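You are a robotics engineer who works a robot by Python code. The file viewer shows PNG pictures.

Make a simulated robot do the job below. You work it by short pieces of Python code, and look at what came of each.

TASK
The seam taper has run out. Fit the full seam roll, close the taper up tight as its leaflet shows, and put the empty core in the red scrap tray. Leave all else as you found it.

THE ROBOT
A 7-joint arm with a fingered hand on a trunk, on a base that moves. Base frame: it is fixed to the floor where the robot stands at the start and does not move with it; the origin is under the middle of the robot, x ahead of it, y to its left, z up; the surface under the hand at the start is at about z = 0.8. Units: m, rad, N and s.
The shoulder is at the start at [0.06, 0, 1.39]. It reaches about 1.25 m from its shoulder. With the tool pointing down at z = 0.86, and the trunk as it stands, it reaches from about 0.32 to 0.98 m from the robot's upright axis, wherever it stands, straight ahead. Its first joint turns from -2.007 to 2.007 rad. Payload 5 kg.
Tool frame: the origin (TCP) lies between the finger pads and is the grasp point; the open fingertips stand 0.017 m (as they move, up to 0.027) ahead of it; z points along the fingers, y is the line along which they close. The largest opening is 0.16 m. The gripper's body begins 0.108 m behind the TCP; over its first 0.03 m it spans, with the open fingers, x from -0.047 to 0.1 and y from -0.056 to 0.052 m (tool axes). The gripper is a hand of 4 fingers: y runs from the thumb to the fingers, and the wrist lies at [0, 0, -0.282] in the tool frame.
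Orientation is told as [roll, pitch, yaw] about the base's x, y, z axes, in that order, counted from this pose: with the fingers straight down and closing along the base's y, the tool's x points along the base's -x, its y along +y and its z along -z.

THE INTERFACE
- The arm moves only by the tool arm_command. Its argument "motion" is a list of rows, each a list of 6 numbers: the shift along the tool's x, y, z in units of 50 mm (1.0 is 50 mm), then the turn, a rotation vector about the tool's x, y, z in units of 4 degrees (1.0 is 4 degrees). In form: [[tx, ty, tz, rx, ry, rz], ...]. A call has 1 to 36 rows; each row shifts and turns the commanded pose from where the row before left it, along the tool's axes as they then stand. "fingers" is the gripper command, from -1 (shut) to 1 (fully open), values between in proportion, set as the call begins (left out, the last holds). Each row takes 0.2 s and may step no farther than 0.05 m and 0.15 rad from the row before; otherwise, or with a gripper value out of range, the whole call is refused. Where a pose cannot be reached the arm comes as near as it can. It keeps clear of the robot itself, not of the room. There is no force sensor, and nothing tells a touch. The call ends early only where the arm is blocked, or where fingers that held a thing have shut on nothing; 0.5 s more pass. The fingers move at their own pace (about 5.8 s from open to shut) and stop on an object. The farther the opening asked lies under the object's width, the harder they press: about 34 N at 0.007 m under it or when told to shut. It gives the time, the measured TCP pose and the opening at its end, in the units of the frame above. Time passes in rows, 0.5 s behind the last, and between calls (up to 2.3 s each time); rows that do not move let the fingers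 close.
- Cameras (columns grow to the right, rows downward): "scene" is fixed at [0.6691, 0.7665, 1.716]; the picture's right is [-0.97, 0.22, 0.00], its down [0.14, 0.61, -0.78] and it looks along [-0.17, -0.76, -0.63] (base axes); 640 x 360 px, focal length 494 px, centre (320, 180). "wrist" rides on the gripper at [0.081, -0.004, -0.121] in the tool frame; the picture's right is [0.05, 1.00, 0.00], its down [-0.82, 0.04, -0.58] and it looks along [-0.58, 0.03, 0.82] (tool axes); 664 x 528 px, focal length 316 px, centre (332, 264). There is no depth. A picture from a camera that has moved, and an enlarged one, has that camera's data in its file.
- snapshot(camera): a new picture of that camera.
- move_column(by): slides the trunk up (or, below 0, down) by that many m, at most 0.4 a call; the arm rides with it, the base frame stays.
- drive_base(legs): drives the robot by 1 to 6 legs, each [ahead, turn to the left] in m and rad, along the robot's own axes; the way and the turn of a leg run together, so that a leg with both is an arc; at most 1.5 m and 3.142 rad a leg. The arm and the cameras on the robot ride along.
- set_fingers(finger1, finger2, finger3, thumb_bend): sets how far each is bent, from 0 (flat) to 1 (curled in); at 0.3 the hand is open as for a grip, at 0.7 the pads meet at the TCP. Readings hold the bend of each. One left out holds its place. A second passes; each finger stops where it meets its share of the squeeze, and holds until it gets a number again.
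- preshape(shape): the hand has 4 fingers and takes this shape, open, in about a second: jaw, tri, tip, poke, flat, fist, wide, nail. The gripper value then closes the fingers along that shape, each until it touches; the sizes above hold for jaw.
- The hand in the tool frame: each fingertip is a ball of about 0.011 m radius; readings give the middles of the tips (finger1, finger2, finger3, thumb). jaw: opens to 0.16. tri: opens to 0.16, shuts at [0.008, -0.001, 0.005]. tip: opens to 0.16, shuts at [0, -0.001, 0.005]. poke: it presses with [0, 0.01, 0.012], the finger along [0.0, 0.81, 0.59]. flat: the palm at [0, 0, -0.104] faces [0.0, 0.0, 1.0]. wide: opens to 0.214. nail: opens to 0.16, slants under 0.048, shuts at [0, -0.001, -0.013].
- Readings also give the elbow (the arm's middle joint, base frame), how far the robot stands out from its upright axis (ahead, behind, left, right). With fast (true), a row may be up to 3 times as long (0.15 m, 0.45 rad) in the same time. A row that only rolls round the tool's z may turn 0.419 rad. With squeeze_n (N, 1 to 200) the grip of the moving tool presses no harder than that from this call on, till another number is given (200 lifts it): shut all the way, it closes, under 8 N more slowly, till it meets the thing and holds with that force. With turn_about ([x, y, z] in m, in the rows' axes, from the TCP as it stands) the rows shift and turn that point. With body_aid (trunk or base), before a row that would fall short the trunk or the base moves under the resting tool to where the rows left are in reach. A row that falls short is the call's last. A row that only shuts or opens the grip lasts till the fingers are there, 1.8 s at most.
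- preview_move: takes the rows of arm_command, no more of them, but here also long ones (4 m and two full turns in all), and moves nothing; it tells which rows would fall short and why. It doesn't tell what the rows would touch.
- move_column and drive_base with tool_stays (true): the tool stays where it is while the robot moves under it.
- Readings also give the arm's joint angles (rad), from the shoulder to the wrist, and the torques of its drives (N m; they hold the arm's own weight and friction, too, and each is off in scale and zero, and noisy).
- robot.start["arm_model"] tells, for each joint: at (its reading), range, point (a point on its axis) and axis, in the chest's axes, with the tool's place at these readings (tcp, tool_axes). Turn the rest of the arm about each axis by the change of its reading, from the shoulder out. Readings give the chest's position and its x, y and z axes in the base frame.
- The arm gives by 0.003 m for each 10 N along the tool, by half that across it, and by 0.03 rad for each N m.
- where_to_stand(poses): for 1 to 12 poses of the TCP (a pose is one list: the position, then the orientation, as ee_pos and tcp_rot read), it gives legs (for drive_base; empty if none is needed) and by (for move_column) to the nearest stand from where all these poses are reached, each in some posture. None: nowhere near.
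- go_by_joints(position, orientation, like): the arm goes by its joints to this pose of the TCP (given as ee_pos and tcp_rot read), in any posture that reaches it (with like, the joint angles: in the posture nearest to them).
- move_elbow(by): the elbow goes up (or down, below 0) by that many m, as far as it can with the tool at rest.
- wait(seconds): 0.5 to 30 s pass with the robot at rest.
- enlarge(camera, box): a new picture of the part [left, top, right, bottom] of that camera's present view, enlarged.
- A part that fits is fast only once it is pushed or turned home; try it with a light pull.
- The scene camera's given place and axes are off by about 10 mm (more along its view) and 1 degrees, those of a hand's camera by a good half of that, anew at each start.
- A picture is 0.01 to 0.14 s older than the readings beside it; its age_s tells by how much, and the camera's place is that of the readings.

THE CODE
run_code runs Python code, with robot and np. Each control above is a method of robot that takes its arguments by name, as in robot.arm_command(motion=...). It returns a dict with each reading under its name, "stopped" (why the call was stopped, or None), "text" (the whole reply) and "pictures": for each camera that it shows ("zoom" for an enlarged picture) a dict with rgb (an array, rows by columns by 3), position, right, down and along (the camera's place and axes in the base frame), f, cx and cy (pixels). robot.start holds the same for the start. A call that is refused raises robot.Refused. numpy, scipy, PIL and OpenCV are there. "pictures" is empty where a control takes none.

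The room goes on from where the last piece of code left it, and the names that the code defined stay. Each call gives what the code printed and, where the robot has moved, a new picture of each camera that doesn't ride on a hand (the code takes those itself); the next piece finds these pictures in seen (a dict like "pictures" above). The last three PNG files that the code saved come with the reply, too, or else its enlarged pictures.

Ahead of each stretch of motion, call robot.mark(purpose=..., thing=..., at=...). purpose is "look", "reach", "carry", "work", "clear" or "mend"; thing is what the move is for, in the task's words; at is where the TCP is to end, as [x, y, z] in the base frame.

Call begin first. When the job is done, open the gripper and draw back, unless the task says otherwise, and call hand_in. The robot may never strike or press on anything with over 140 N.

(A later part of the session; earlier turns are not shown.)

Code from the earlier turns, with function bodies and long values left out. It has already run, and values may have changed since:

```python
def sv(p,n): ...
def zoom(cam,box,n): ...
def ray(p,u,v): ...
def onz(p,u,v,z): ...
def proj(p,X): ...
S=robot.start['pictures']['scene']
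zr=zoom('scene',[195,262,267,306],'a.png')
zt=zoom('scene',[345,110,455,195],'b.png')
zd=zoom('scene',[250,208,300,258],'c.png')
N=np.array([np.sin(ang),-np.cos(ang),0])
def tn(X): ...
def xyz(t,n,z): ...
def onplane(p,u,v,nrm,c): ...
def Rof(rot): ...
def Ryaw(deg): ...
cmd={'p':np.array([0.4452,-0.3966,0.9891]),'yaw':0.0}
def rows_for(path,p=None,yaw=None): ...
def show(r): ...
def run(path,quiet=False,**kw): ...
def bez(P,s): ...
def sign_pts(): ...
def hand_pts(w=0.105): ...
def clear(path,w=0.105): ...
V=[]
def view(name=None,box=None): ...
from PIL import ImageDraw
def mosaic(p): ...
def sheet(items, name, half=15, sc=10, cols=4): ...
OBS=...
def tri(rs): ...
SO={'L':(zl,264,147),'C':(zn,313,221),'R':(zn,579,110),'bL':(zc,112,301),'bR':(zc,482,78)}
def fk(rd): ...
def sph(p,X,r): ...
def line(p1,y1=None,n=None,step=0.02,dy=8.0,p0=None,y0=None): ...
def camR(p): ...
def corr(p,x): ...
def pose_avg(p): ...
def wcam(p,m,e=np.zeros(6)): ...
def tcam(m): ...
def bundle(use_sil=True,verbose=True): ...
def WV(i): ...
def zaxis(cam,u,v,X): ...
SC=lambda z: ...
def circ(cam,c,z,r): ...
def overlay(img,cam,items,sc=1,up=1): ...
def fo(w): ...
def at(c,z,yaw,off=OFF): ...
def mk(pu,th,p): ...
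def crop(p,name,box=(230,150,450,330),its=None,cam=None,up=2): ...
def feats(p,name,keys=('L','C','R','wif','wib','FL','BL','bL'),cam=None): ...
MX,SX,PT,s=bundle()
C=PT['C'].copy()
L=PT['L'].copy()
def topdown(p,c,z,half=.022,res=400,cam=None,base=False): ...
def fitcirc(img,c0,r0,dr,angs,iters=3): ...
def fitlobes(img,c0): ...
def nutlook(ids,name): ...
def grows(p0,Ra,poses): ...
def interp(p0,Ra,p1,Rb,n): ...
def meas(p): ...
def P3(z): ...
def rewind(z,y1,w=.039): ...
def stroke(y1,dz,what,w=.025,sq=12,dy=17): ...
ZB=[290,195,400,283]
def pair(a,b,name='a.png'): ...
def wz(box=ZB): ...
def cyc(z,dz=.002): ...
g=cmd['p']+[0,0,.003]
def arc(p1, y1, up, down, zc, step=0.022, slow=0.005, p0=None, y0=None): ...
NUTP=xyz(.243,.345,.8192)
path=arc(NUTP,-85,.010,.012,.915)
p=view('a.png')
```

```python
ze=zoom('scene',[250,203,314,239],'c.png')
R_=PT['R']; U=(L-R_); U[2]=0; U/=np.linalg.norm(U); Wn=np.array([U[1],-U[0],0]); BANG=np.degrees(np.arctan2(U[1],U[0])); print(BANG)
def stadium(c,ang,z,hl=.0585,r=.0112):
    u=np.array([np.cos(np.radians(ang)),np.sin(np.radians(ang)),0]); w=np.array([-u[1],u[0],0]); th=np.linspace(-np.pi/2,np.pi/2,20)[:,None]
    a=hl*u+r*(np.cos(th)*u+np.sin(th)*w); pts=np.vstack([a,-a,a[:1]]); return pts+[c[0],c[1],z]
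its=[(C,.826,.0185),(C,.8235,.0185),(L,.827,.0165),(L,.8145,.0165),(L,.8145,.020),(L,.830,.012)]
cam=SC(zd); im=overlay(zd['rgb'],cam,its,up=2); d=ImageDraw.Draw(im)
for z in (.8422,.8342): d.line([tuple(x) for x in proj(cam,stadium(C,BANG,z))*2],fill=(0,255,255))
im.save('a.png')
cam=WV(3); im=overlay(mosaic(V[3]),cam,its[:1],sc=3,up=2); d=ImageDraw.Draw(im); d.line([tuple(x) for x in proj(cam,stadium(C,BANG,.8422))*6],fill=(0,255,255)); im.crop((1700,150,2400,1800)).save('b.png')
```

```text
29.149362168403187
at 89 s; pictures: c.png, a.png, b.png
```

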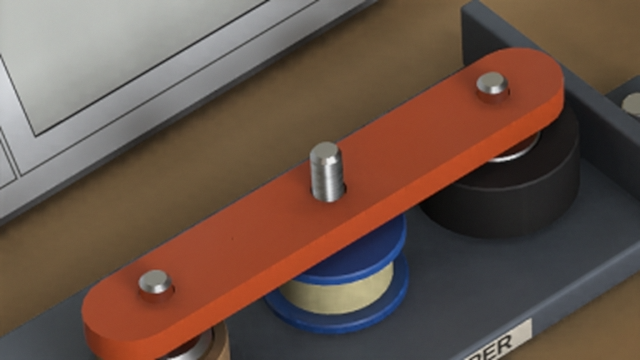

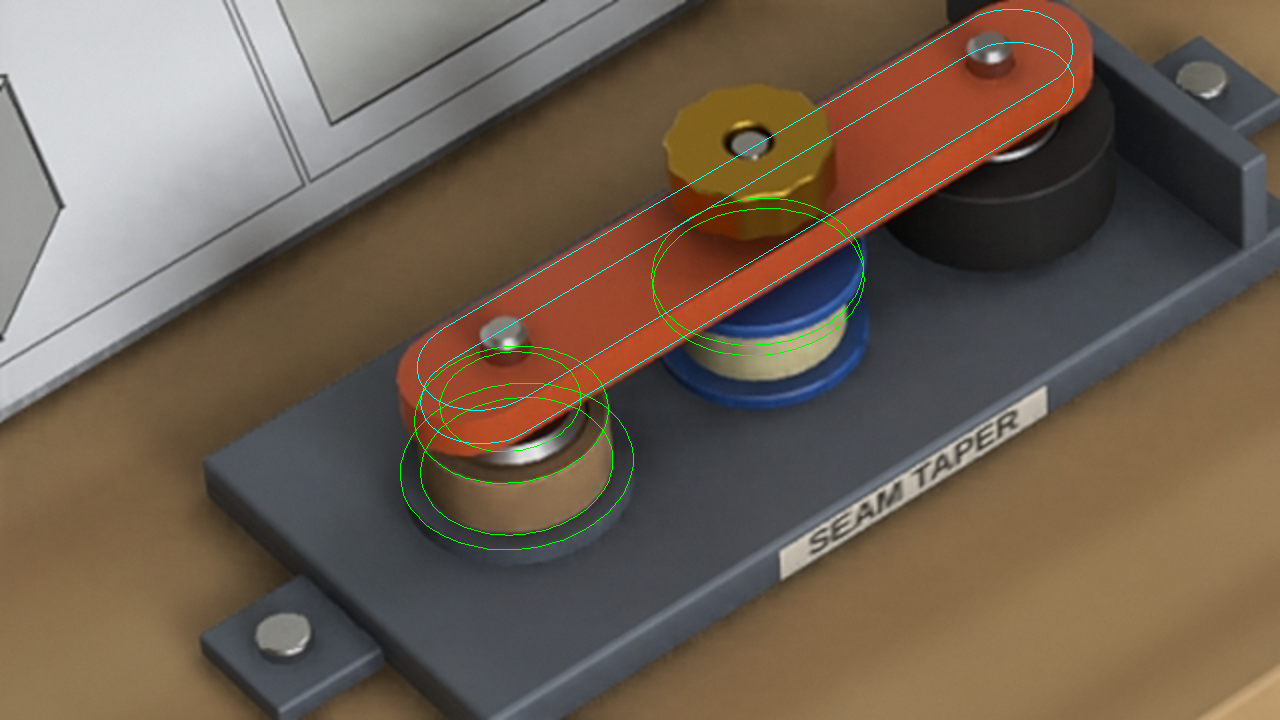

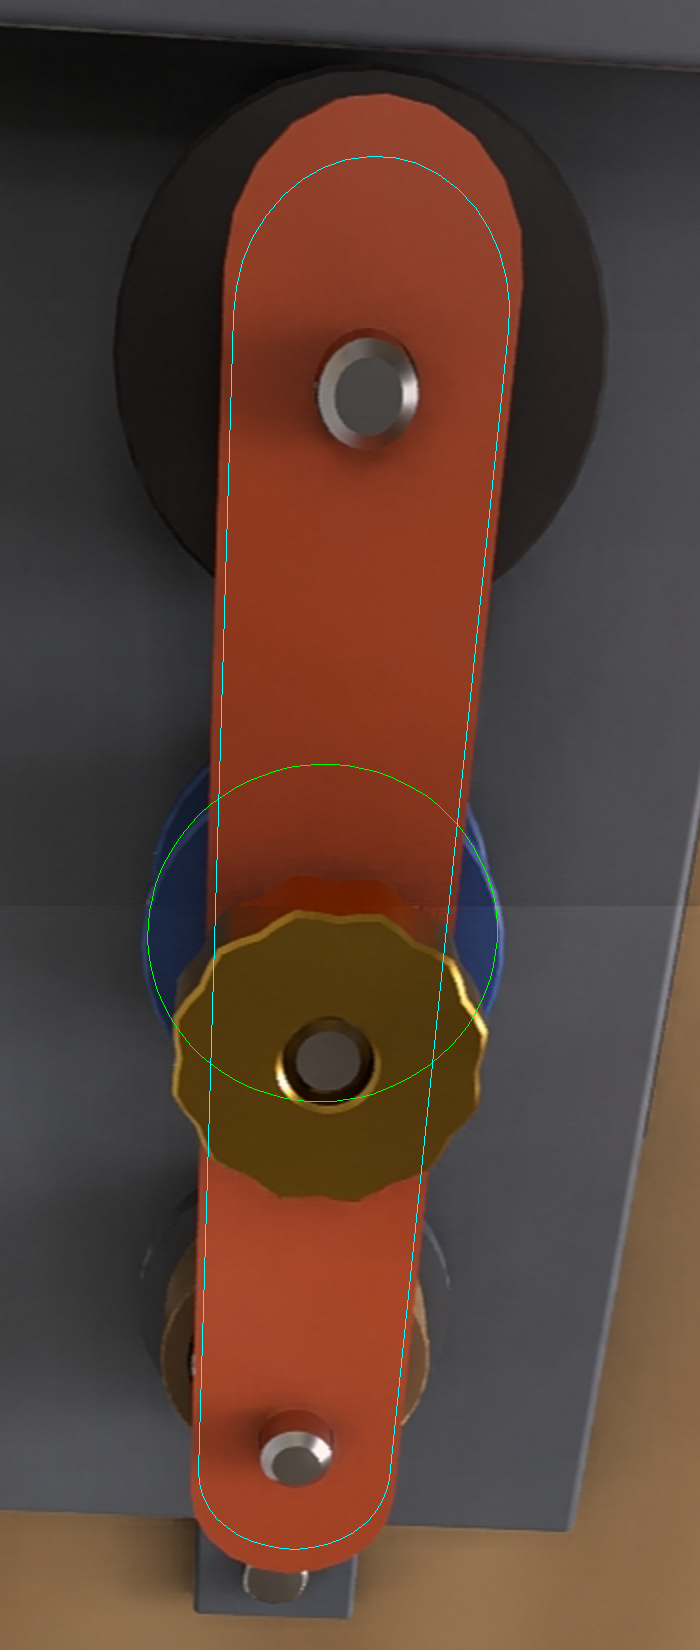

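```python
YB=BANG-180
mk('clear','nut of the seam taper',cmd['p']+[0,0,.02])
run([(cmd['p']-[0,0,.0005],cmd['yaw'])]*3,fingers=fo(.042)); p=view(); VN=len(V)-1; zoom('wrist',ZB,'b.png'); print(meas(p)); znut=zoom('scene',[326,200,362,221],'c.png')
g=np.array([C[0],C[1],.8512])
path=arc(g,YB,.02,.016,.905,slow=.008,step=.028); print(len(path),clear(path,.075).min())
mk('reach','bar of the seam taper',g)
run(path); p=view('a.png'); print(meas(p))
```

```text
t 91.4 stop None pos [0.3818, -0.1809, 0.8194] rot [ -0.06  -0.06 -84.97] cmd [ 0.3814 -0.1806  0.8187] -85.0 open 0.037
  q [-0.253, 1.426, -0.661, 2.307, 2.171, 0.829, -2.314] tau [-1.71, -31.27, -10.72, 7.37, -0.23, -0.15, -0.17] bend [0.62, 0.61, 0.62, 0.61]
  tips [[0.0302, 0.026, 0.005], [-0.0002, 0.0291, 0.0047], [-0.0287, 0.0266, 0.0059], [-0.0007, -0.0262, 0.0024]]
(array([ 0.3808, -0.18  ,  0.8188]), array([ -0.007 ,  -0.0001, -84.8756]))
16 0.019732102593628727
t 95.0 stop None pos [0.5563, -0.1379, 0.8519] rot [   0.17    0.23 -151.03] cmd [ 0.5551 -0.1392  0.8512] -150.85 open 0.0424
  q [-0.131, 1.15, -0.433, 2.046, 1.627, 0.393, -0.625] tau [-1.09, -37.93, -8.62, -0.57, -0.21, -0.42, -0.11] bend [0.59, 0.6, 0.6, 0.59]
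  tips [[0.0304, 0.032, 0.0055], [0.0001, 0.0319, 0.0062], [-0.0297, 0.031, 0.0072], [0.0007, -0.0328, 0.0038]]
(array([ 0.5563, -0.1371,  0.8517]), array([   0.2266,    0.2381, -150.9324]))
at 95 s; pictures: scene, b.png, c.png, a.png
```

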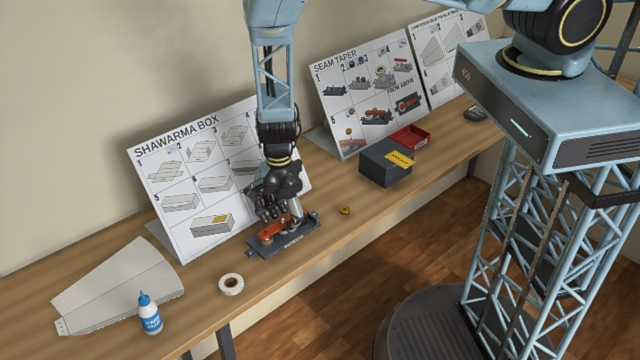

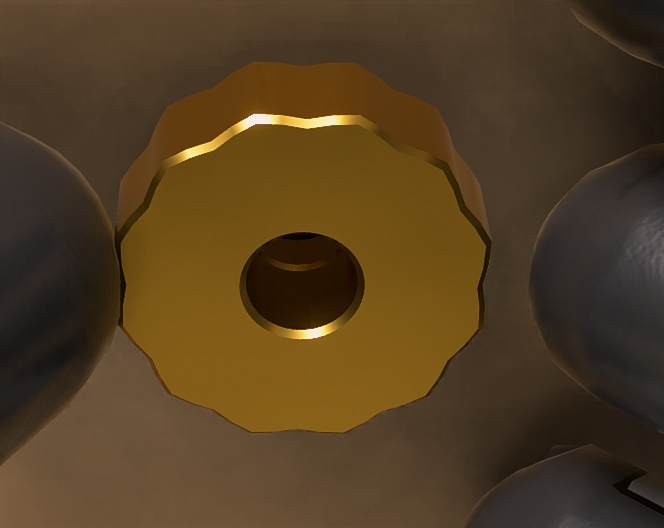

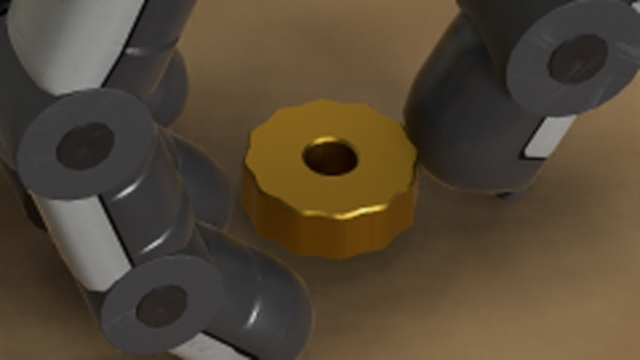

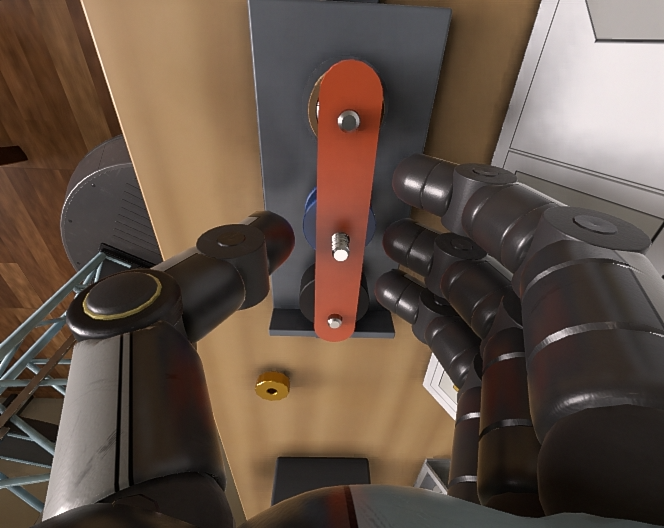

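```python
p=V[-1]; feats(p,'a.png',keys=('L','C','R','wof','wob','BL','FL'))
znut2=zoom('scene',[326,200,362,221],'c.png')
sheet([(p,272,390),(V[VN],340,242)],'b.png')
print(tri([ray(SC(znut),330.5,156.5),ray(wcam(V[VN],MX),290+302/6.036,195+285.5/6.0)]))
```

```text
[('L', 349.0, 121.0), ('C', 341.0, 255.0), ('R', 335.0, 324.0), ('wof', 270.0, 336.0), ('wob', 394.0, 338.0), ('BL', 452.0, 8.0), ('FL', 248.0, -4.0)]
(array([ 0.3823, -0.1816,  0.8135]), [0.0005, 0.0005])
at 95 s; pictures: a.png, c.png, b.png
```

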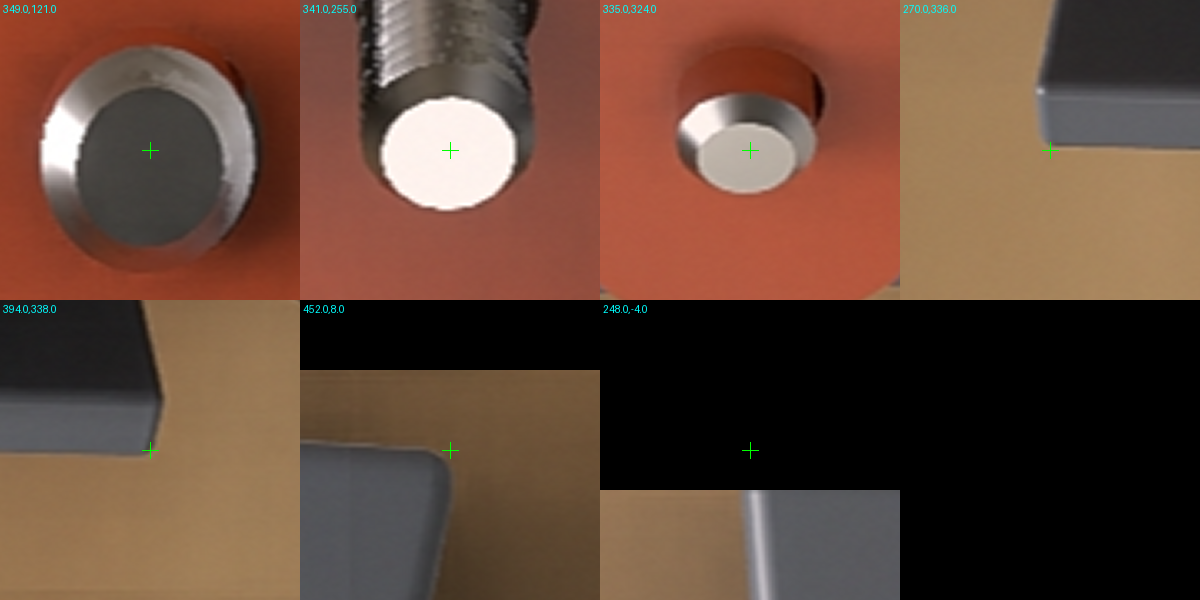

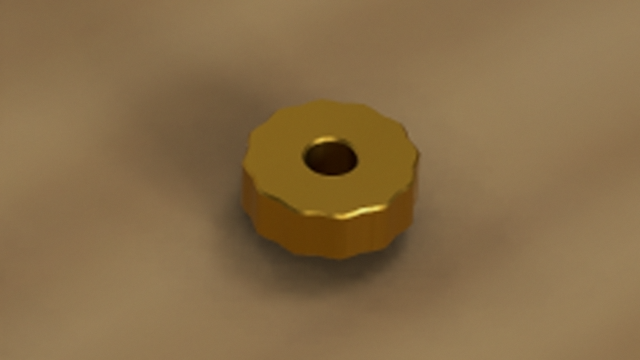

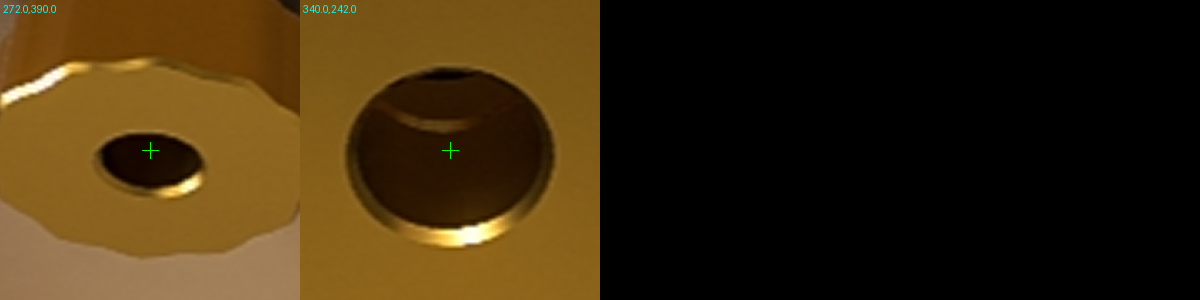

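```python
i=len(V)-1
OBS[i]={'L':(349.0,122.6),'C':(340.9,255.3),'R':(334.6,324.8),'wof':(269.5,335.5),'wob':(393.9,338.6),'wif':(268.6,330.0),'wib':(395.3,332.7),'BL':(452.7,8.0),'nut':(272.0,391.4)}
OBS[VN]={'nut':(340.0,242.7)}; SO['nut']=(znut,330.5,156.5)
OBS[1]['roll']=(48.5,85); OBS[3]['roll']=(374.9,359.1); SO['roll']=(zr,321.5,168.7)
MX,SX,PT,s=bundle(); q=WV(i); print(q['t'],q['R'].T@(PT['C']-q['t'])); print(WV(VN)['t'])
```

```text
mount [-0.0034 -0.003  -0.0011 -0.0063  0.0008  0.0089] [0.0005 0.0004 0.0008 0.0016 0.0025 0.0032] scene [0.002  0.0137 0.0144 0.0038 0.0011 0.0042] rms 0.4535315267085908 [-0.0005  0.0014]
[[ 0.0001  0.0001 -0.0002  0.0003 -0.0001 -0.0009]
 [-0.0002 -0.0005  0.     -0.0007 -0.0005 -0.0004]
 [-0.0005  0.0002  0.0005  0.0001  0.0002  0.0007]
 [ 0.0001 -0.0003  0.0001  0.     -0.0003 -0.0002]
 [ 0.0002  0.0004 -0.0003  0.0003  0.0002  0.0004]
 [ 0.0002 -0.0001  0.0001 -0.     -0.     -0.    ]
 [ 0.0001  0.0001 -0.0002 -0.0003  0.0009  0.0003]]
BL [ 0.6549 -0.1308  0.8092] [0.5056 0.4364 0.8092] [0.0006 0.0005 0.0009]
C [ 0.555  -0.1392  0.8557] [0.4145 0.3945 0.8557] [0.0003 0.0003 0.0007]
FL [ 0.6147 -0.0588  0.8093] [0.5061 0.3538 0.8093] [0.0005 0.0006 0.0009]
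L [ 0.6021 -0.1131  0.8468] [0.4684 0.3949 0.8468] [0.0004 0.0004 0.0007]
R [ 0.5079 -0.1654  0.8468] [0.3606 0.3941 0.8468] [0.0003 0.0003 0.0007]
bL [ 0.6457 -0.0892  0.8082] [0.518  0.3956 0.8082] [0.0006 0.0006 0.0011]
bR [ 0.4645 -0.1894  0.8082] [0.311  0.3936 0.8082] [0.0006 0.0005 0.0012]
nut [ 0.382  -0.1806  0.8147] [0.2436 0.3453 0.8147] [0.0006 0.0007 0.0009]
roll [ 0.6998 -0.      0.812 ] [0.609  0.3446 0.812 ] [0.0009 0.001  0.001 ]
wib [ 0.508  -0.2128  0.8309] [0.3373 0.4354 0.8309] [0.0004 0.0004 0.0008]
wif [ 0.4677 -0.1402  0.831 ] [0.338  0.3524 0.831 ] [0.0004 0.0004 0.0008]
wob [ 0.503  -0.2156  0.8305] [0.3316 0.4353 0.8305] [0.0004 0.0005 0.0008]
wof [ 0.4626 -0.1432  0.8306] [0.3321 0.3524 0.8306] [0.0004 0.0004 0.0008]
[ 0.5561 -0.1374  0.8515] [-0.0018  0.0011 -0.0042]
[ 0.3812 -0.1803  0.8189]
at 95 s; pictures: none, as the robot has not moved
```

```python
C=PT['C'].copy(); L=PT['L'].copy(); R_=PT['R'].copy(); U=(L-R_); U[2]=0; U/=np.linalg.norm(U); Wn=np.array([U[1],-U[0],0]); print(np.degrees(np.arctan2(U[1],U[0])))
g=np.array([C[0],C[1],.8455])+.0145*U+.0008*Wn
mk('reach','bar of the seam taper',g)
run(line(g,n=3)+[(g,cmd['yaw'])]*4,fingers=fo(.019),squeeze_n=12); p=view(); VB=len(V)-1; print(meas(p))
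crop(p,'a.png',box=(220,40,460,380),up=1); zoom('scene',[245,195,325,240],'b.png');
```

```text
29.063222399120214
t 96.8 stop None pos [0.5682, -0.1317, 0.8458] rot [   0.23    0.23 -151.03] cmd [ 0.5681 -0.1329  0.8455] -150.85 open 0.0228
  q [-0.138, 1.162, -0.428, 2.018, 1.592, 0.389, -0.572] tau [-0.33, -37.01, -6.32, -3.25, -0.24, -0.09, -0.16] bend [0.65, 0.65, 0.65, 0.64]
  tips [[0.0303, 0.0209, 0.0054], [0.0005, 0.0215, 0.0065], [-0.0296, 0.0215, 0.0062], [-0.0003, -0.0218, 0.0025]]
(array([ 0.5675, -0.1314,  0.8456]), array([   0.2857,    0.2187, -150.97  ]))
at 97 s; pictures: scene, a.png, b.png
```

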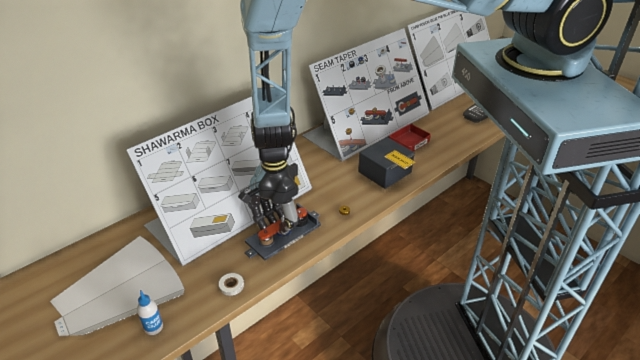

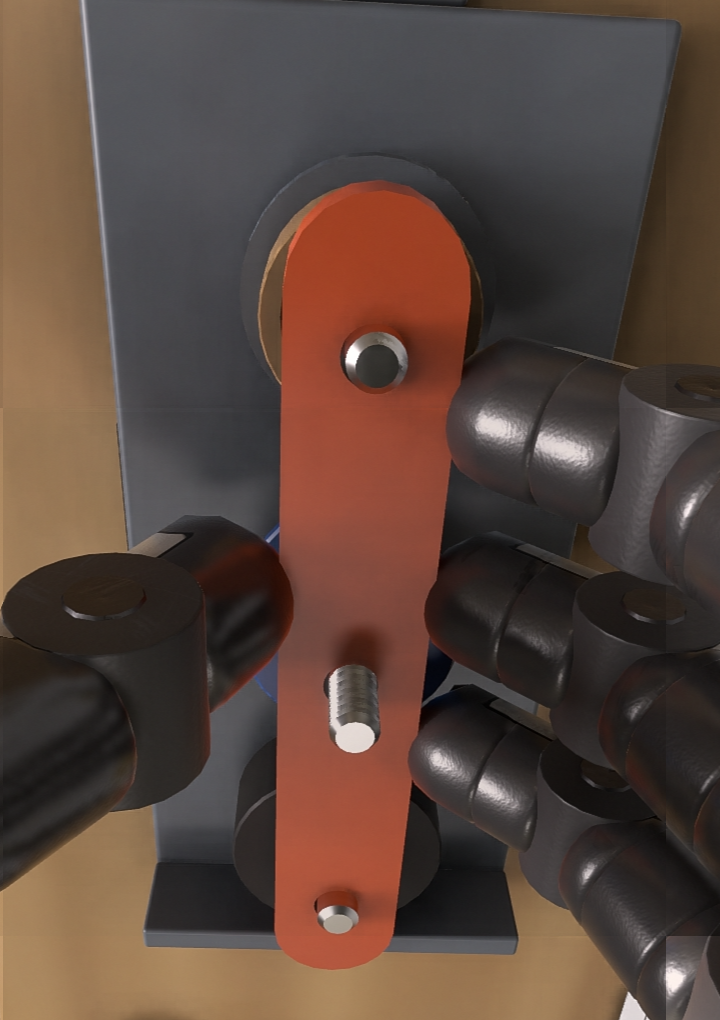

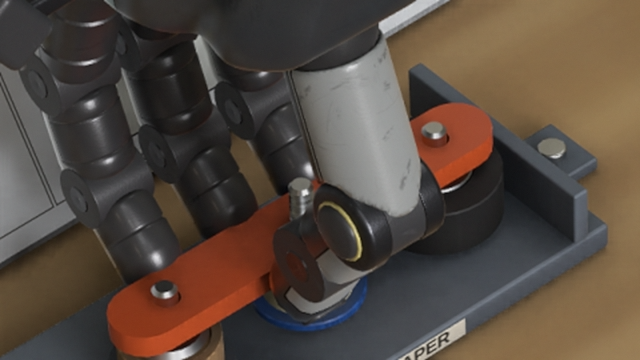

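```python
GB=cmd['p'].copy()
NUT=PT['nut'].copy(); BARP=np.array([NUT[0],NUT[1],NUT[2]+(.8456-.8342)])+.0145*U
mk('carry','bar of the seam taper',BARP)
run(line(GB+[0,0,.017],n=6)); p=view(); print(meas(p))
crop(p,'a.png',box=(220,40,460,380),up=1); zoom('scene',[245,195,325,240],'b.png');
```

```text
t 98.3 stop None pos [0.5673, -0.1325, 0.8619] rot [   0.23    0.34 -151.03] cmd [ 0.5681 -0.1329  0.8625] -150.85 open 0.0225
  q [-0.143, 1.131, -0.438, 2.037, 1.557, 0.393, -0.546] tau [-1.87, -36.0, -8.34, -1.59, -0.68, -0.32, -0.13] bend [0.65, 0.65, 0.65, 0.64]
  tips [[0.0302, 0.0198, 0.0062], [0.0004, 0.0204, 0.0058], [-0.0296, 0.0215, 0.0062], [-0.0003, -0.0218, 0.0025]]
(array([ 0.5674, -0.1319,  0.8618]), array([   0.2425,    0.3125, -150.9331]))
at 98 s; pictures: scene, a.png, b.png
```

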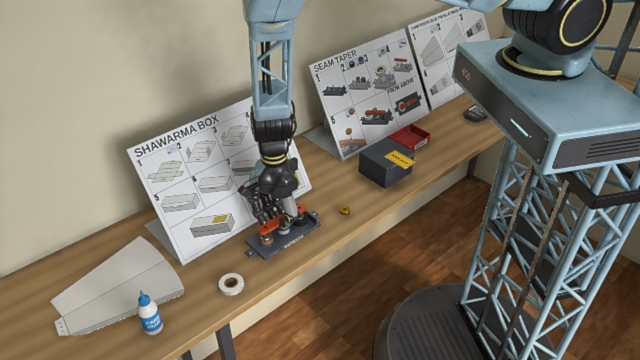

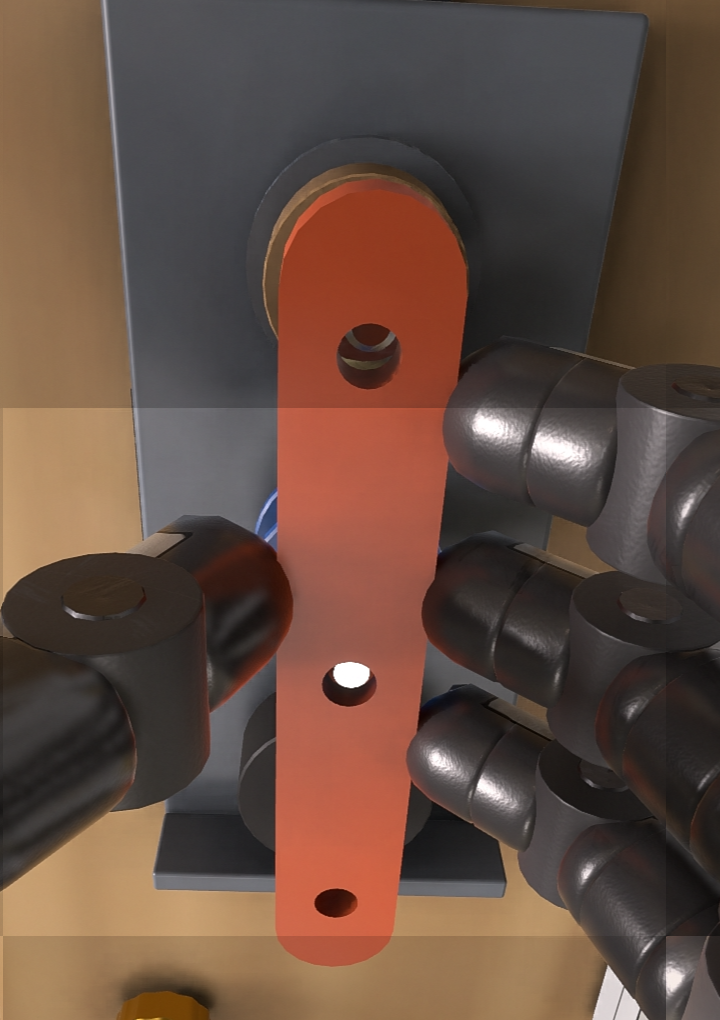

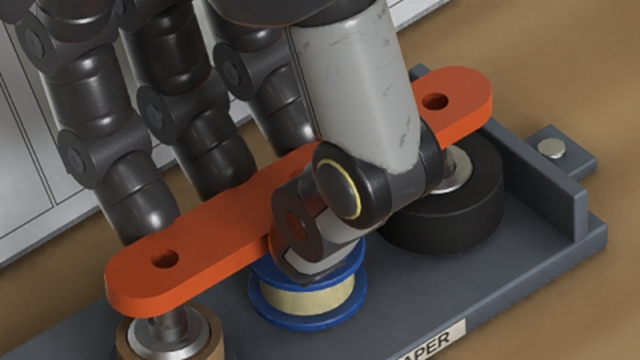

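```python
path=arc(BARP+[0,0,.003],YB,.012,.024,.895,slow=.006)
print([tn(q).round(3).tolist() for q,y in path]); print(clear(path,.07).min())
run(path); p=view(); print(meas(p))
crop(p,'a.png',box=(220,40,460,380),up=1,its=[(NUT,.8147,.015)]); zoom('scene',[305,185,385,230],'b.png');
```

```text
[[0.429, 0.395, 0.866], [0.429, 0.395, 0.87], [0.429, 0.395, 0.874], [0.424, 0.394, 0.88], [0.414, 0.391, 0.884], [0.401, 0.387, 0.886], [0.383, 0.382, 0.887], [0.362, 0.376, 0.888], [0.339, 0.369, 0.887], [0.317, 0.363, 0.884], [0.296, 0.357, 0.88], [0.279, 0.352, 0.875], [0.267, 0.348, 0.869], [0.26, 0.346, 0.861], [0.258, 0.345, 0.853], [0.258, 0.345, 0.848], [0.258, 0.345, 0.844], [0.258, 0.345, 0.839], [0.258, 0.345, 0.834], [0.258, 0.345, 0.829]]
0.031263983360819605
t 102.8 stop None pos [0.3948, -0.1728, 0.8285] rot [  -0.06   -0.06 -150.92] cmd [ 0.3947 -0.1735  0.8291] -150.85 open 0.0224
  q [-0.136, 1.295, -0.548, 2.309, 2.18, 0.658, -1.264] tau [-0.35, -33.04, -10.02, 4.58, -0.38, 0.0, -0.23] bend [0.65, 0.65, 0.65, 0.64]
  tips [[0.0302, 0.0198, 0.0062], [0.0004, 0.0204, 0.0058], [-0.0296, 0.0215, 0.0062], [-0.0003, -0.0218, 0.0025]]
(array([ 0.3942, -0.1721,  0.829 ]), array([   0.0016,   -0.0992, -150.8684]))
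at 103 s; pictures: scene, a.png, b.png
```

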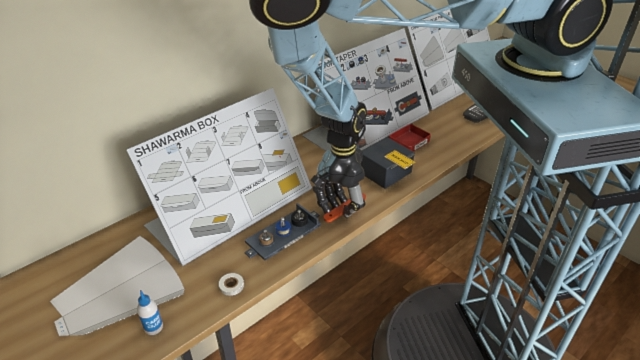

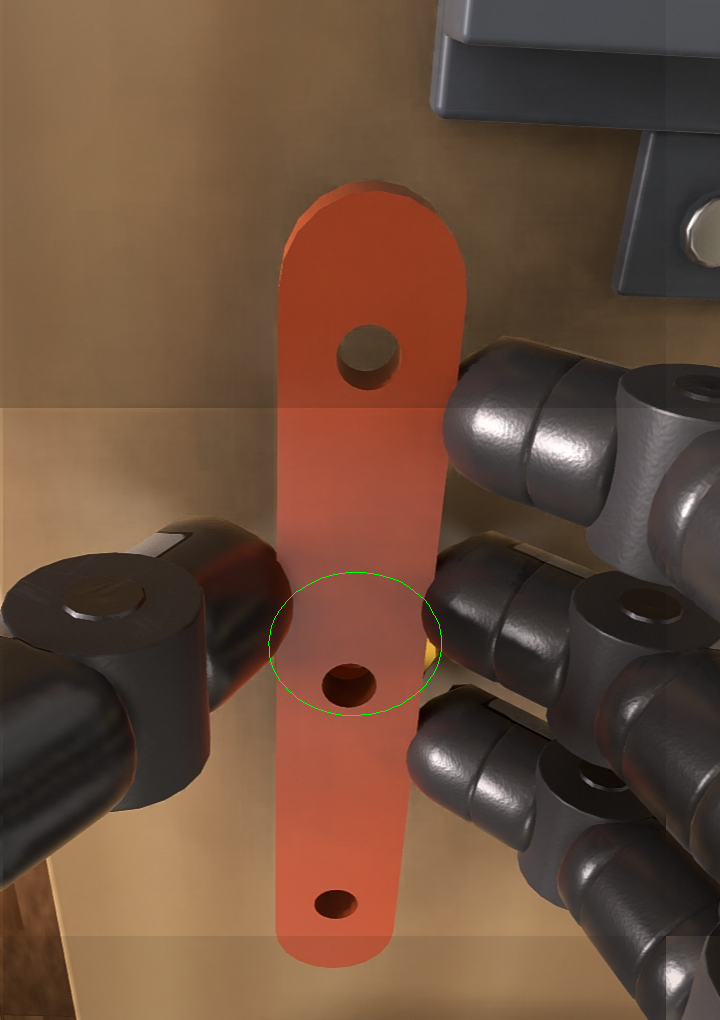

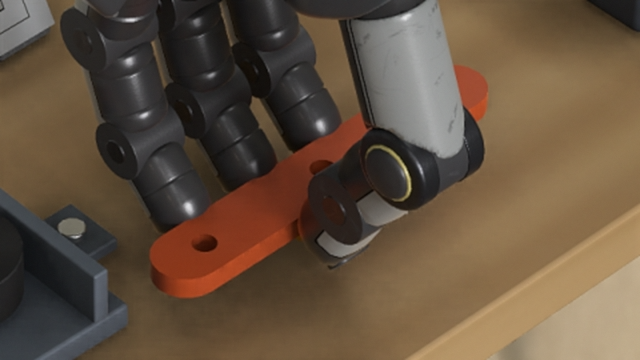

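```python
g=cmd['p']+[0,0,-.0033]+.0007*Wn
run(line(g,n=2),quiet=True); BARP=g.copy()
mk('clear','bar of the seam taper',g+[0,0,.025])
run([(g,YB)]*3,fingers=fo(.046)); p=view(); VBP=len(V)-1; print(meas(p))
crop(p,'a.png',box=(220,40,460,380),up=1); zoom('scene',[305,185,385,230],'b.png'); zf=zoom('scene',[250,203,314,250],'c.png');
```

```text
t 105.3 stop None pos [0.3949, -0.1735, 0.8266] rot [  -0.06   -0.06 -150.92] cmd [ 0.395  -0.1741  0.8258] -150.85 open 0.0463
  q [-0.134, 1.304, -0.548, 2.302, 2.183, 0.658, -1.264] tau [1.14, -32.49, -9.12, 4.74, -0.44, -0.16, -0.2] bend [0.59, 0.59, 0.59, 0.58]
  tips [[0.0304, 0.0332, 0.0055], [0.0004, 0.0336, 0.0054], [-0.0299, 0.0328, 0.0063], [-0.0002, -0.035, 0.0039]]
(array([ 0.3946, -0.1734,  0.826 ]), array([   0.0165,   -0.1067, -150.8933]))
at 105 s; pictures: scene, a.png, b.png, c.png
```

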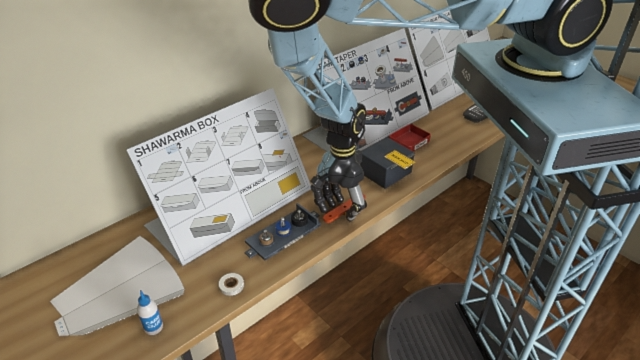

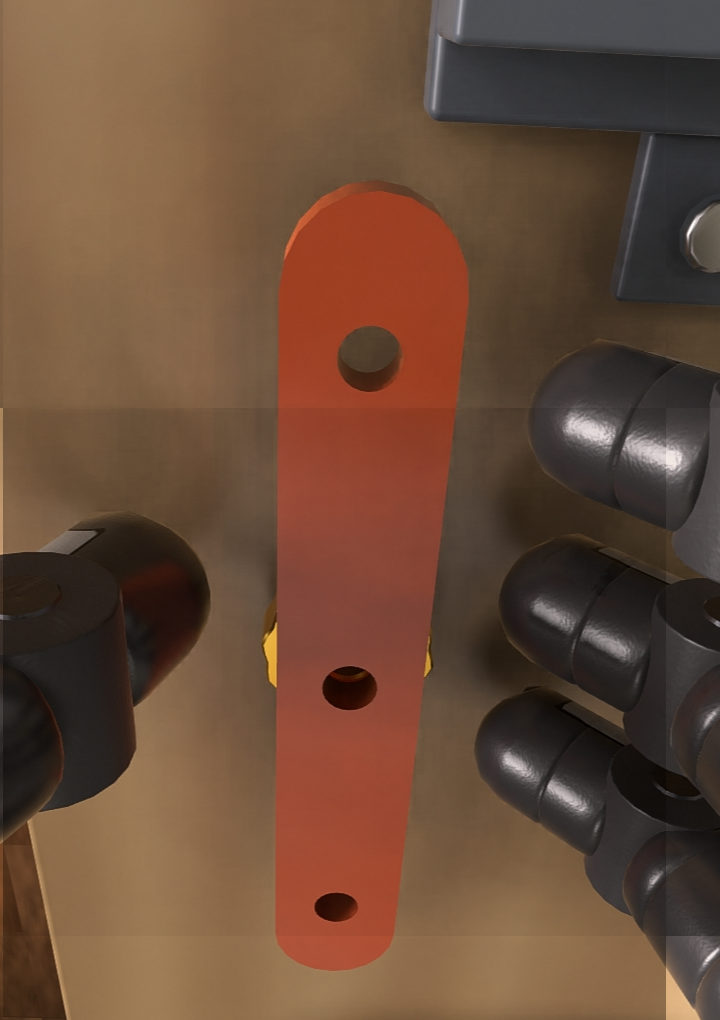

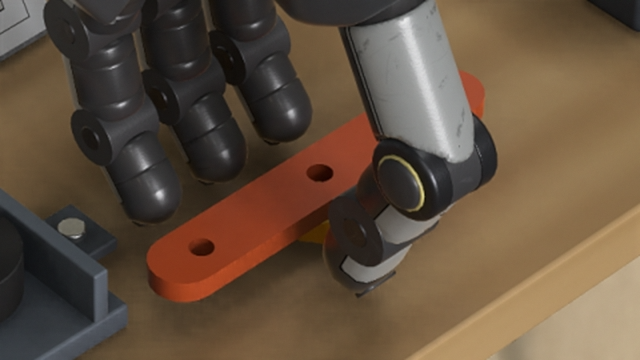

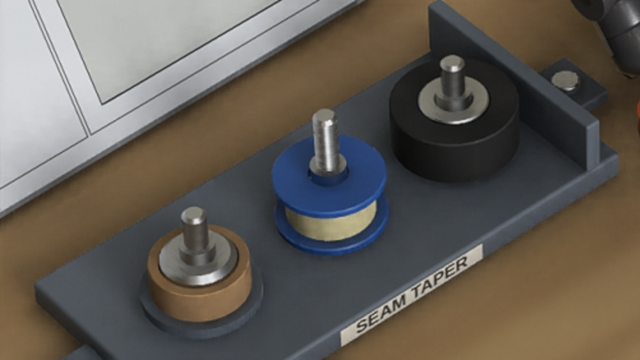

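```python
YC=-138.
g=at(L,.8305,YC,np.array([0,-.0005,0]))+[0,-.0008,0]
path=arc(g,YC,.024,.036,.905,slow=.012,step=.03)
print([tn(q).round(3).tolist() for q,y in path]); print(clear(path,.06).min())
mk('reach','empty core',g)
run(path); p=view(); print(meas(p))
crop(p,'a.png',box=(220,120,460,380),up=1,its=[(L,.828,.0165),(L,.8468,.0027),(C,.8557,.003)]); zoom('scene',[230,205,310,250],'b.png');
```

```text
[[0.258, 0.346, 0.834], [0.258, 0.346, 0.842], [0.258, 0.346, 0.85], [0.261, 0.347, 0.861], [0.271, 0.349, 0.871], [0.289, 0.353, 0.88], [0.314, 0.359, 0.887], [0.344, 0.366, 0.892], [0.375, 0.374, 0.894], [0.406, 0.381, 0.892], [0.431, 0.387, 0.889], [0.45, 0.392, 0.883], [0.463, 0.395, 0.876], [0.468, 0.396, 0.866], [0.468, 0.396, 0.858], [0.468, 0.396, 0.848], [0.468, 0.396, 0.84], [0.468, 0.396, 0.83]]
0.015466920215464657
t 109.4 stop None pos [0.6003, -0.1138, 0.8295] rot [   0.11    0.34 -137.91] cmd [ 0.6025 -0.1142  0.8305] -138.0 open 0.0468
  q [-0.185, 1.208, -0.443, 1.932, 1.497, 0.415, -0.637] tau [-0.81, -38.12, -8.52, -1.12, -0.17, -0.27, -0.1] bend [0.59, 0.59, 0.59, 0.58]
  tips [[0.0304, 0.0332, 0.0055], [0.0004, 0.0336, 0.0054], [-0.0299, 0.0328, 0.0063], [-0.0002, -0.035, 0.0039]]
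(array([ 0.5999, -0.1134,  0.8294]), array([   0.1394,    0.2708, -137.893 ]))
at 109 s; pictures: scene, a.png, b.png
```

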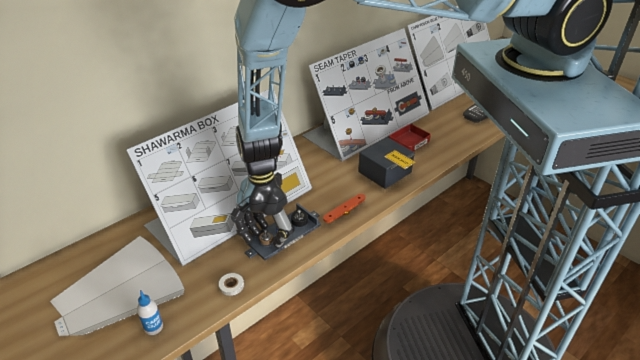

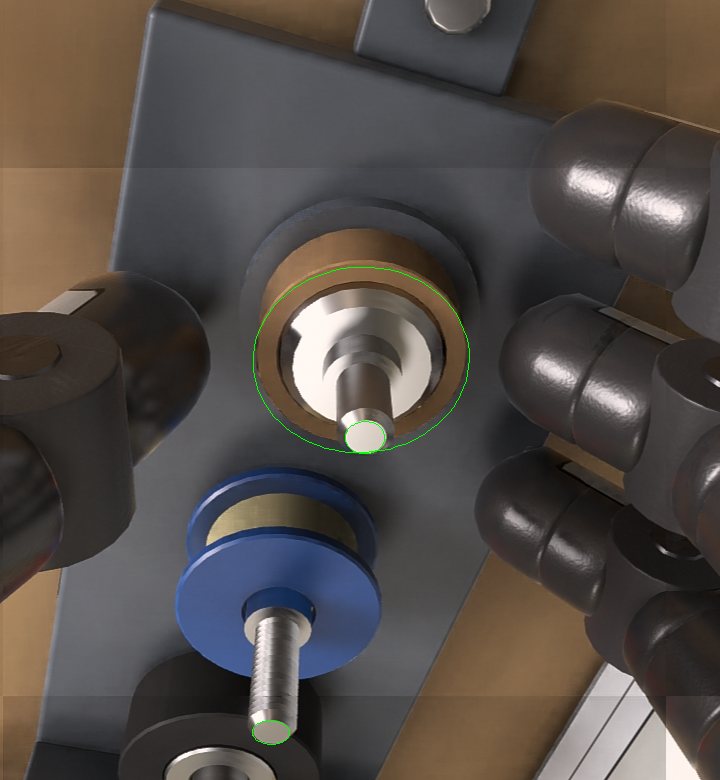

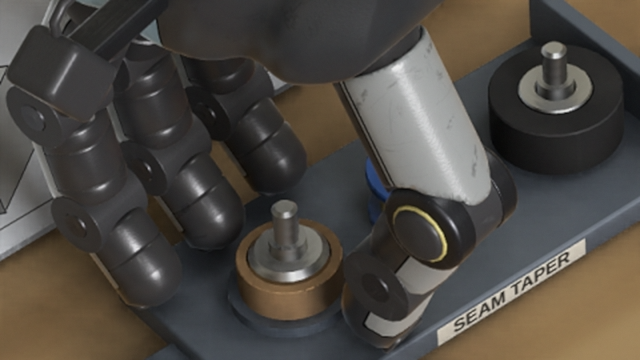

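```python
g=cmd['p']+[.0018,0,.0008]
run([(g,YC)]*5,fingers=fo(.028),squeeze_n=10); p=view(); print(meas(p)); crop(p,'a.png',box=(220,120,460,380),up=1)
TRAY=xyz(-.146,.444,.84)
mk('carry','empty core',TRAY)
run(line(g+[0,0,.018],n=5)); p=view(); print(meas(p)); crop(p,'b.png',box=(220,120,460,380),up=1); zoom('scene',[230,205,310,250],'c.png');
```

```text
t 110.8 stop None pos [0.6023, -0.114, 0.83] rot [   0.11    0.34 -137.91] cmd [ 0.6043 -0.1142  0.8313] -138.0 open 0.0284
  q [-0.187, 1.208, -0.445, 1.929, 1.491, 0.417, -0.628] tau [-0.63, -38.04, -10.23, -2.97, -0.23, -0.83, -0.18] bend [0.65, 0.63, 0.65, 0.62]
  tips [[0.0306, 0.0213, 0.0056], [0.0, 0.0247, 0.0059], [-0.0293, 0.0209, 0.0046], [-0.0009, -0.0262, 0.0029]]
(array([ 0.6014, -0.1129,  0.83  ]), array([   0.156 ,    0.2809, -137.9179]))
t 112.2 stop None pos [0.6037, -0.1141, 0.8488] rot [   0.23    0.34 -137.91] cmd [ 0.6043 -0.1142  0.8493] -138.0 open 0.0272
  q [-0.197, 1.176, -0.463, 1.944, 1.449, 0.429, -0.593] tau [-1.23, -37.62, -8.52, -3.26, -0.29, -0.17, -0.08] bend [0.64, 0.63, 0.63, 0.63]
  tips [[0.0301, 0.022, 0.0061], [0.0001, 0.0252, 0.0075], [-0.0302, 0.0234, 0.0061], [-0.0001, -0.0276, 0.0038]]
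(array([ 0.604 , -0.1139,  0.8489]), array([   0.2663,    0.2872, -137.9054]))
at 112 s; pictures: scene, a.png, b.png, c.png
```

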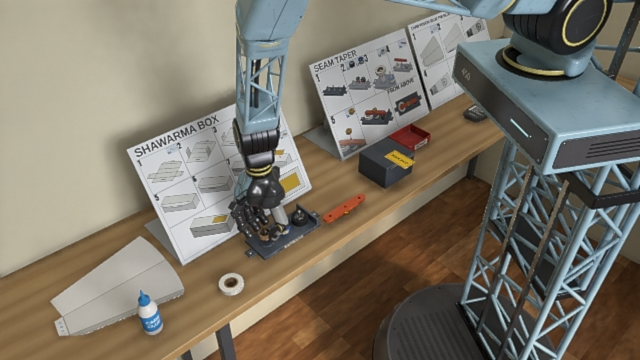

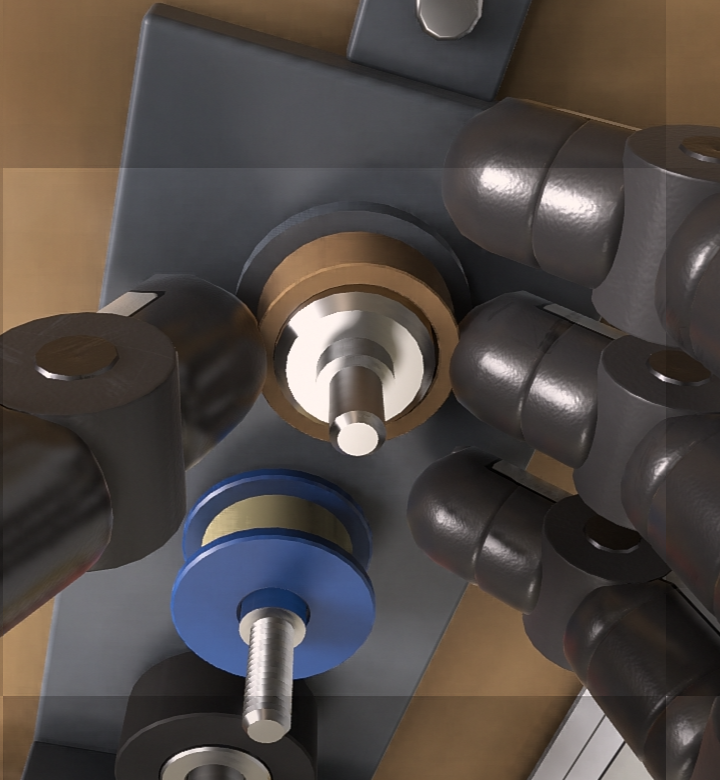

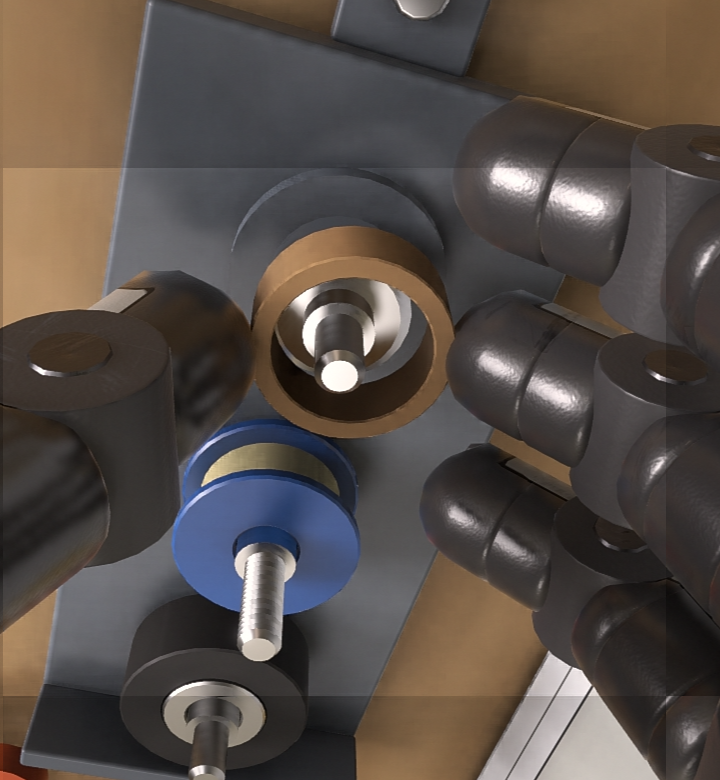

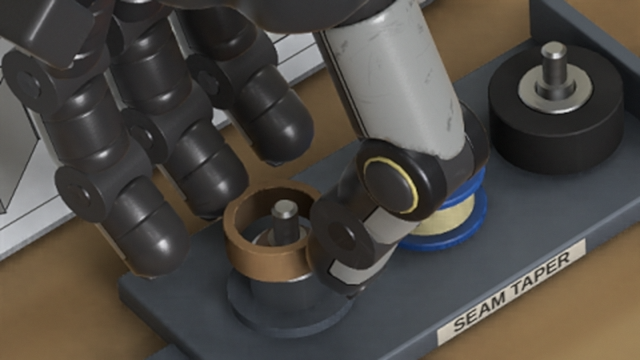

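```python
YT=-241.
g=xyz(-.146,.444,.885)
path=arc(g,YT,.03,.03,.975,slow=.015,step=.04)
print([tn(q).round(3).tolist() for q,y in path],len(path)); print(clear(path,.07).min())
pv=robot.preview_move(motion=rows_for(path))['text']; print(pv)
if pv.startswith('every row'):
    run(path); p=view('a.png'); print(meas(p)); zt2=zoom('scene',[365,100,455,160],'b.png')
```

```text
[[0.47, 0.397, 0.859], [0.47, 0.397, 0.869], [0.47, 0.397, 0.879], [0.465, 0.397, 0.894], [0.452, 0.398, 0.905], [0.435, 0.4, 0.915], [0.413, 0.401, 0.923], [0.387, 0.403, 0.931], [0.356, 0.406, 0.937], [0.32, 0.408, 0.943], [0.28, 0.411, 0.948], [0.236, 0.415, 0.952], [0.191, 0.418, 0.954], [0.145, 0.422, 0.956], [0.099, 0.425, 0.956], [0.056, 0.429, 0.956], [0.015, 0.432, 0.954], [-0.021, 0.434, 0.951], [-0.053, 0.437, 0.948], [-0.08, 0.439, 0.944], [-0.103, 0.441, 0.939], [-0.121, 0.442, 0.934], [-0.137, 0.443, 0.927], [-0.146, 0.444, 0.915], [-0.146, 0.444, 0.905], [-0.146, 0.444, 0.895], [-0.146, 0.444, 0.885]] 27
0.01965116296470411
every row is in reach
fingertips at the last pose, as now bent (base frame): [[0.087, -0.495, 0.878], [0.07, -0.471, 0.877], [0.056, -0.444, 0.878], [0.116, -0.445, 0.88]]
t 118.0 stop None pos [0.0923, -0.4566, 0.8822] rot [ -0.11  -0.06 119.4 ] cmd [ 0.0916 -0.4583  0.885 ] -241.0 open 0.0273
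  q [0.77, 1.269, -0.77, 2.21, 1.822, 0.757, -0.332] tau [-1.43, -33.17, -12.85, 1.59, -0.15, -0.31, -0.13] bend [0.64, 0.63, 0.63, 0.63]
  tips [[0.0298, 0.0227, 0.006], [0.0001, 0.0252, 0.0075], [-0.0302, 0.0234, 0.0061], [-0.0001, -0.0276, 0.0038]]
(array([ 0.0914, -0.4568,  0.8836]), array([ -0.0476,  -0.0235, 119.3197]))
at 118 s; pictures: scene, a.png, b.png
```

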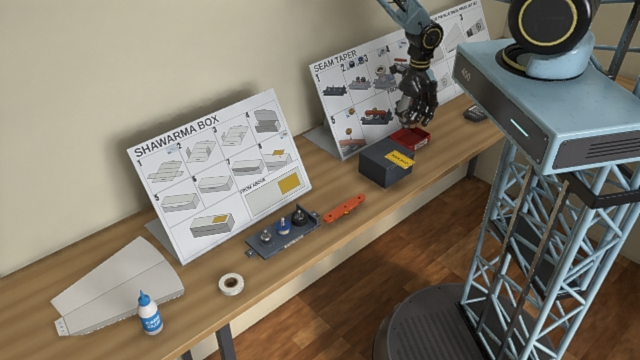

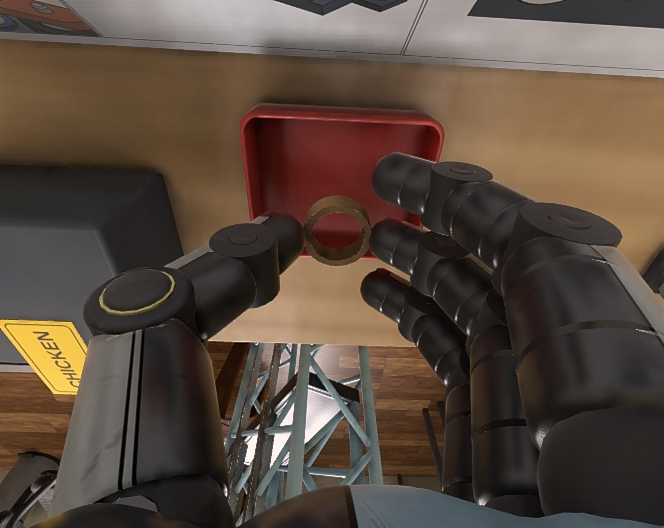

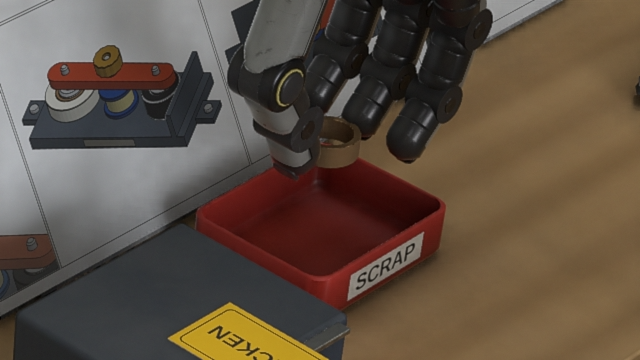

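```python
q=wcam(p,MX); c2=SC(zt2)
X,e=tri([ray(q,244,112),ray(c2,197,210)]); print(tn(X),e)
for z in (.826,.83):
    print(z,[tn(onz(q,*uv,z)).round(4) for uv in [(340,113),(240,150),(247,150),(444,150),(437,150),(302,262),(368,262)]])
    print([tn(onz(c2,*uv,z)).round(4) for uv in [(260,249),(385,246),(400,175),(235,186)]])
B=onz(c2,390,280,.8002); print(tn(B),tn(onplane(c2,392,242,N,B@N)))
crop(p,'a.png',box=(220,80,460,300),up=1)
```

```text
[-0.0962  0.4874  0.83  ] [0.0006, 0.0006]
0.826 [array([-0.1448,  0.4887,  0.826 ]), array([-0.0903,  0.4676,  0.826 ]), array([-0.0942,  0.4678,  0.826 ]), array([-0.2037,  0.4721,  0.826 ]), array([-0.1998,  0.472 ,  0.826 ]), array([-0.1236,  0.3926,  0.826 ]), array([-0.1696,  0.3943,  0.826 ])]
[array([-0.0976,  0.444 ,  0.826 ]), array([-0.1477,  0.4014,  0.826 ]), array([-0.208,  0.439,  0.826]), array([-0.1342,  0.4924,  0.826 ])]
0.83 [array([-0.1446,  0.4894,  0.83  ]), array([-0.0914,  0.4688,  0.83  ]), array([-0.0952,  0.469 ,  0.83  ]), array([-0.2023,  0.4732,  0.83  ]), array([-0.1984,  0.4731,  0.83  ]), array([-0.1239,  0.3954,  0.83  ]), array([-0.1689,  0.3971,  0.83  ])]
[array([-0.0928,  0.4404,  0.83  ]), array([-0.1426,  0.398 ,  0.83  ]), array([-0.2027,  0.4354,  0.83  ]), array([-0.1292,  0.4886,  0.83  ])]
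[-0.1569  0.4013  0.8002] [-0.1534  0.4013  0.826 ]
at 118 s; pictures: a.png
```

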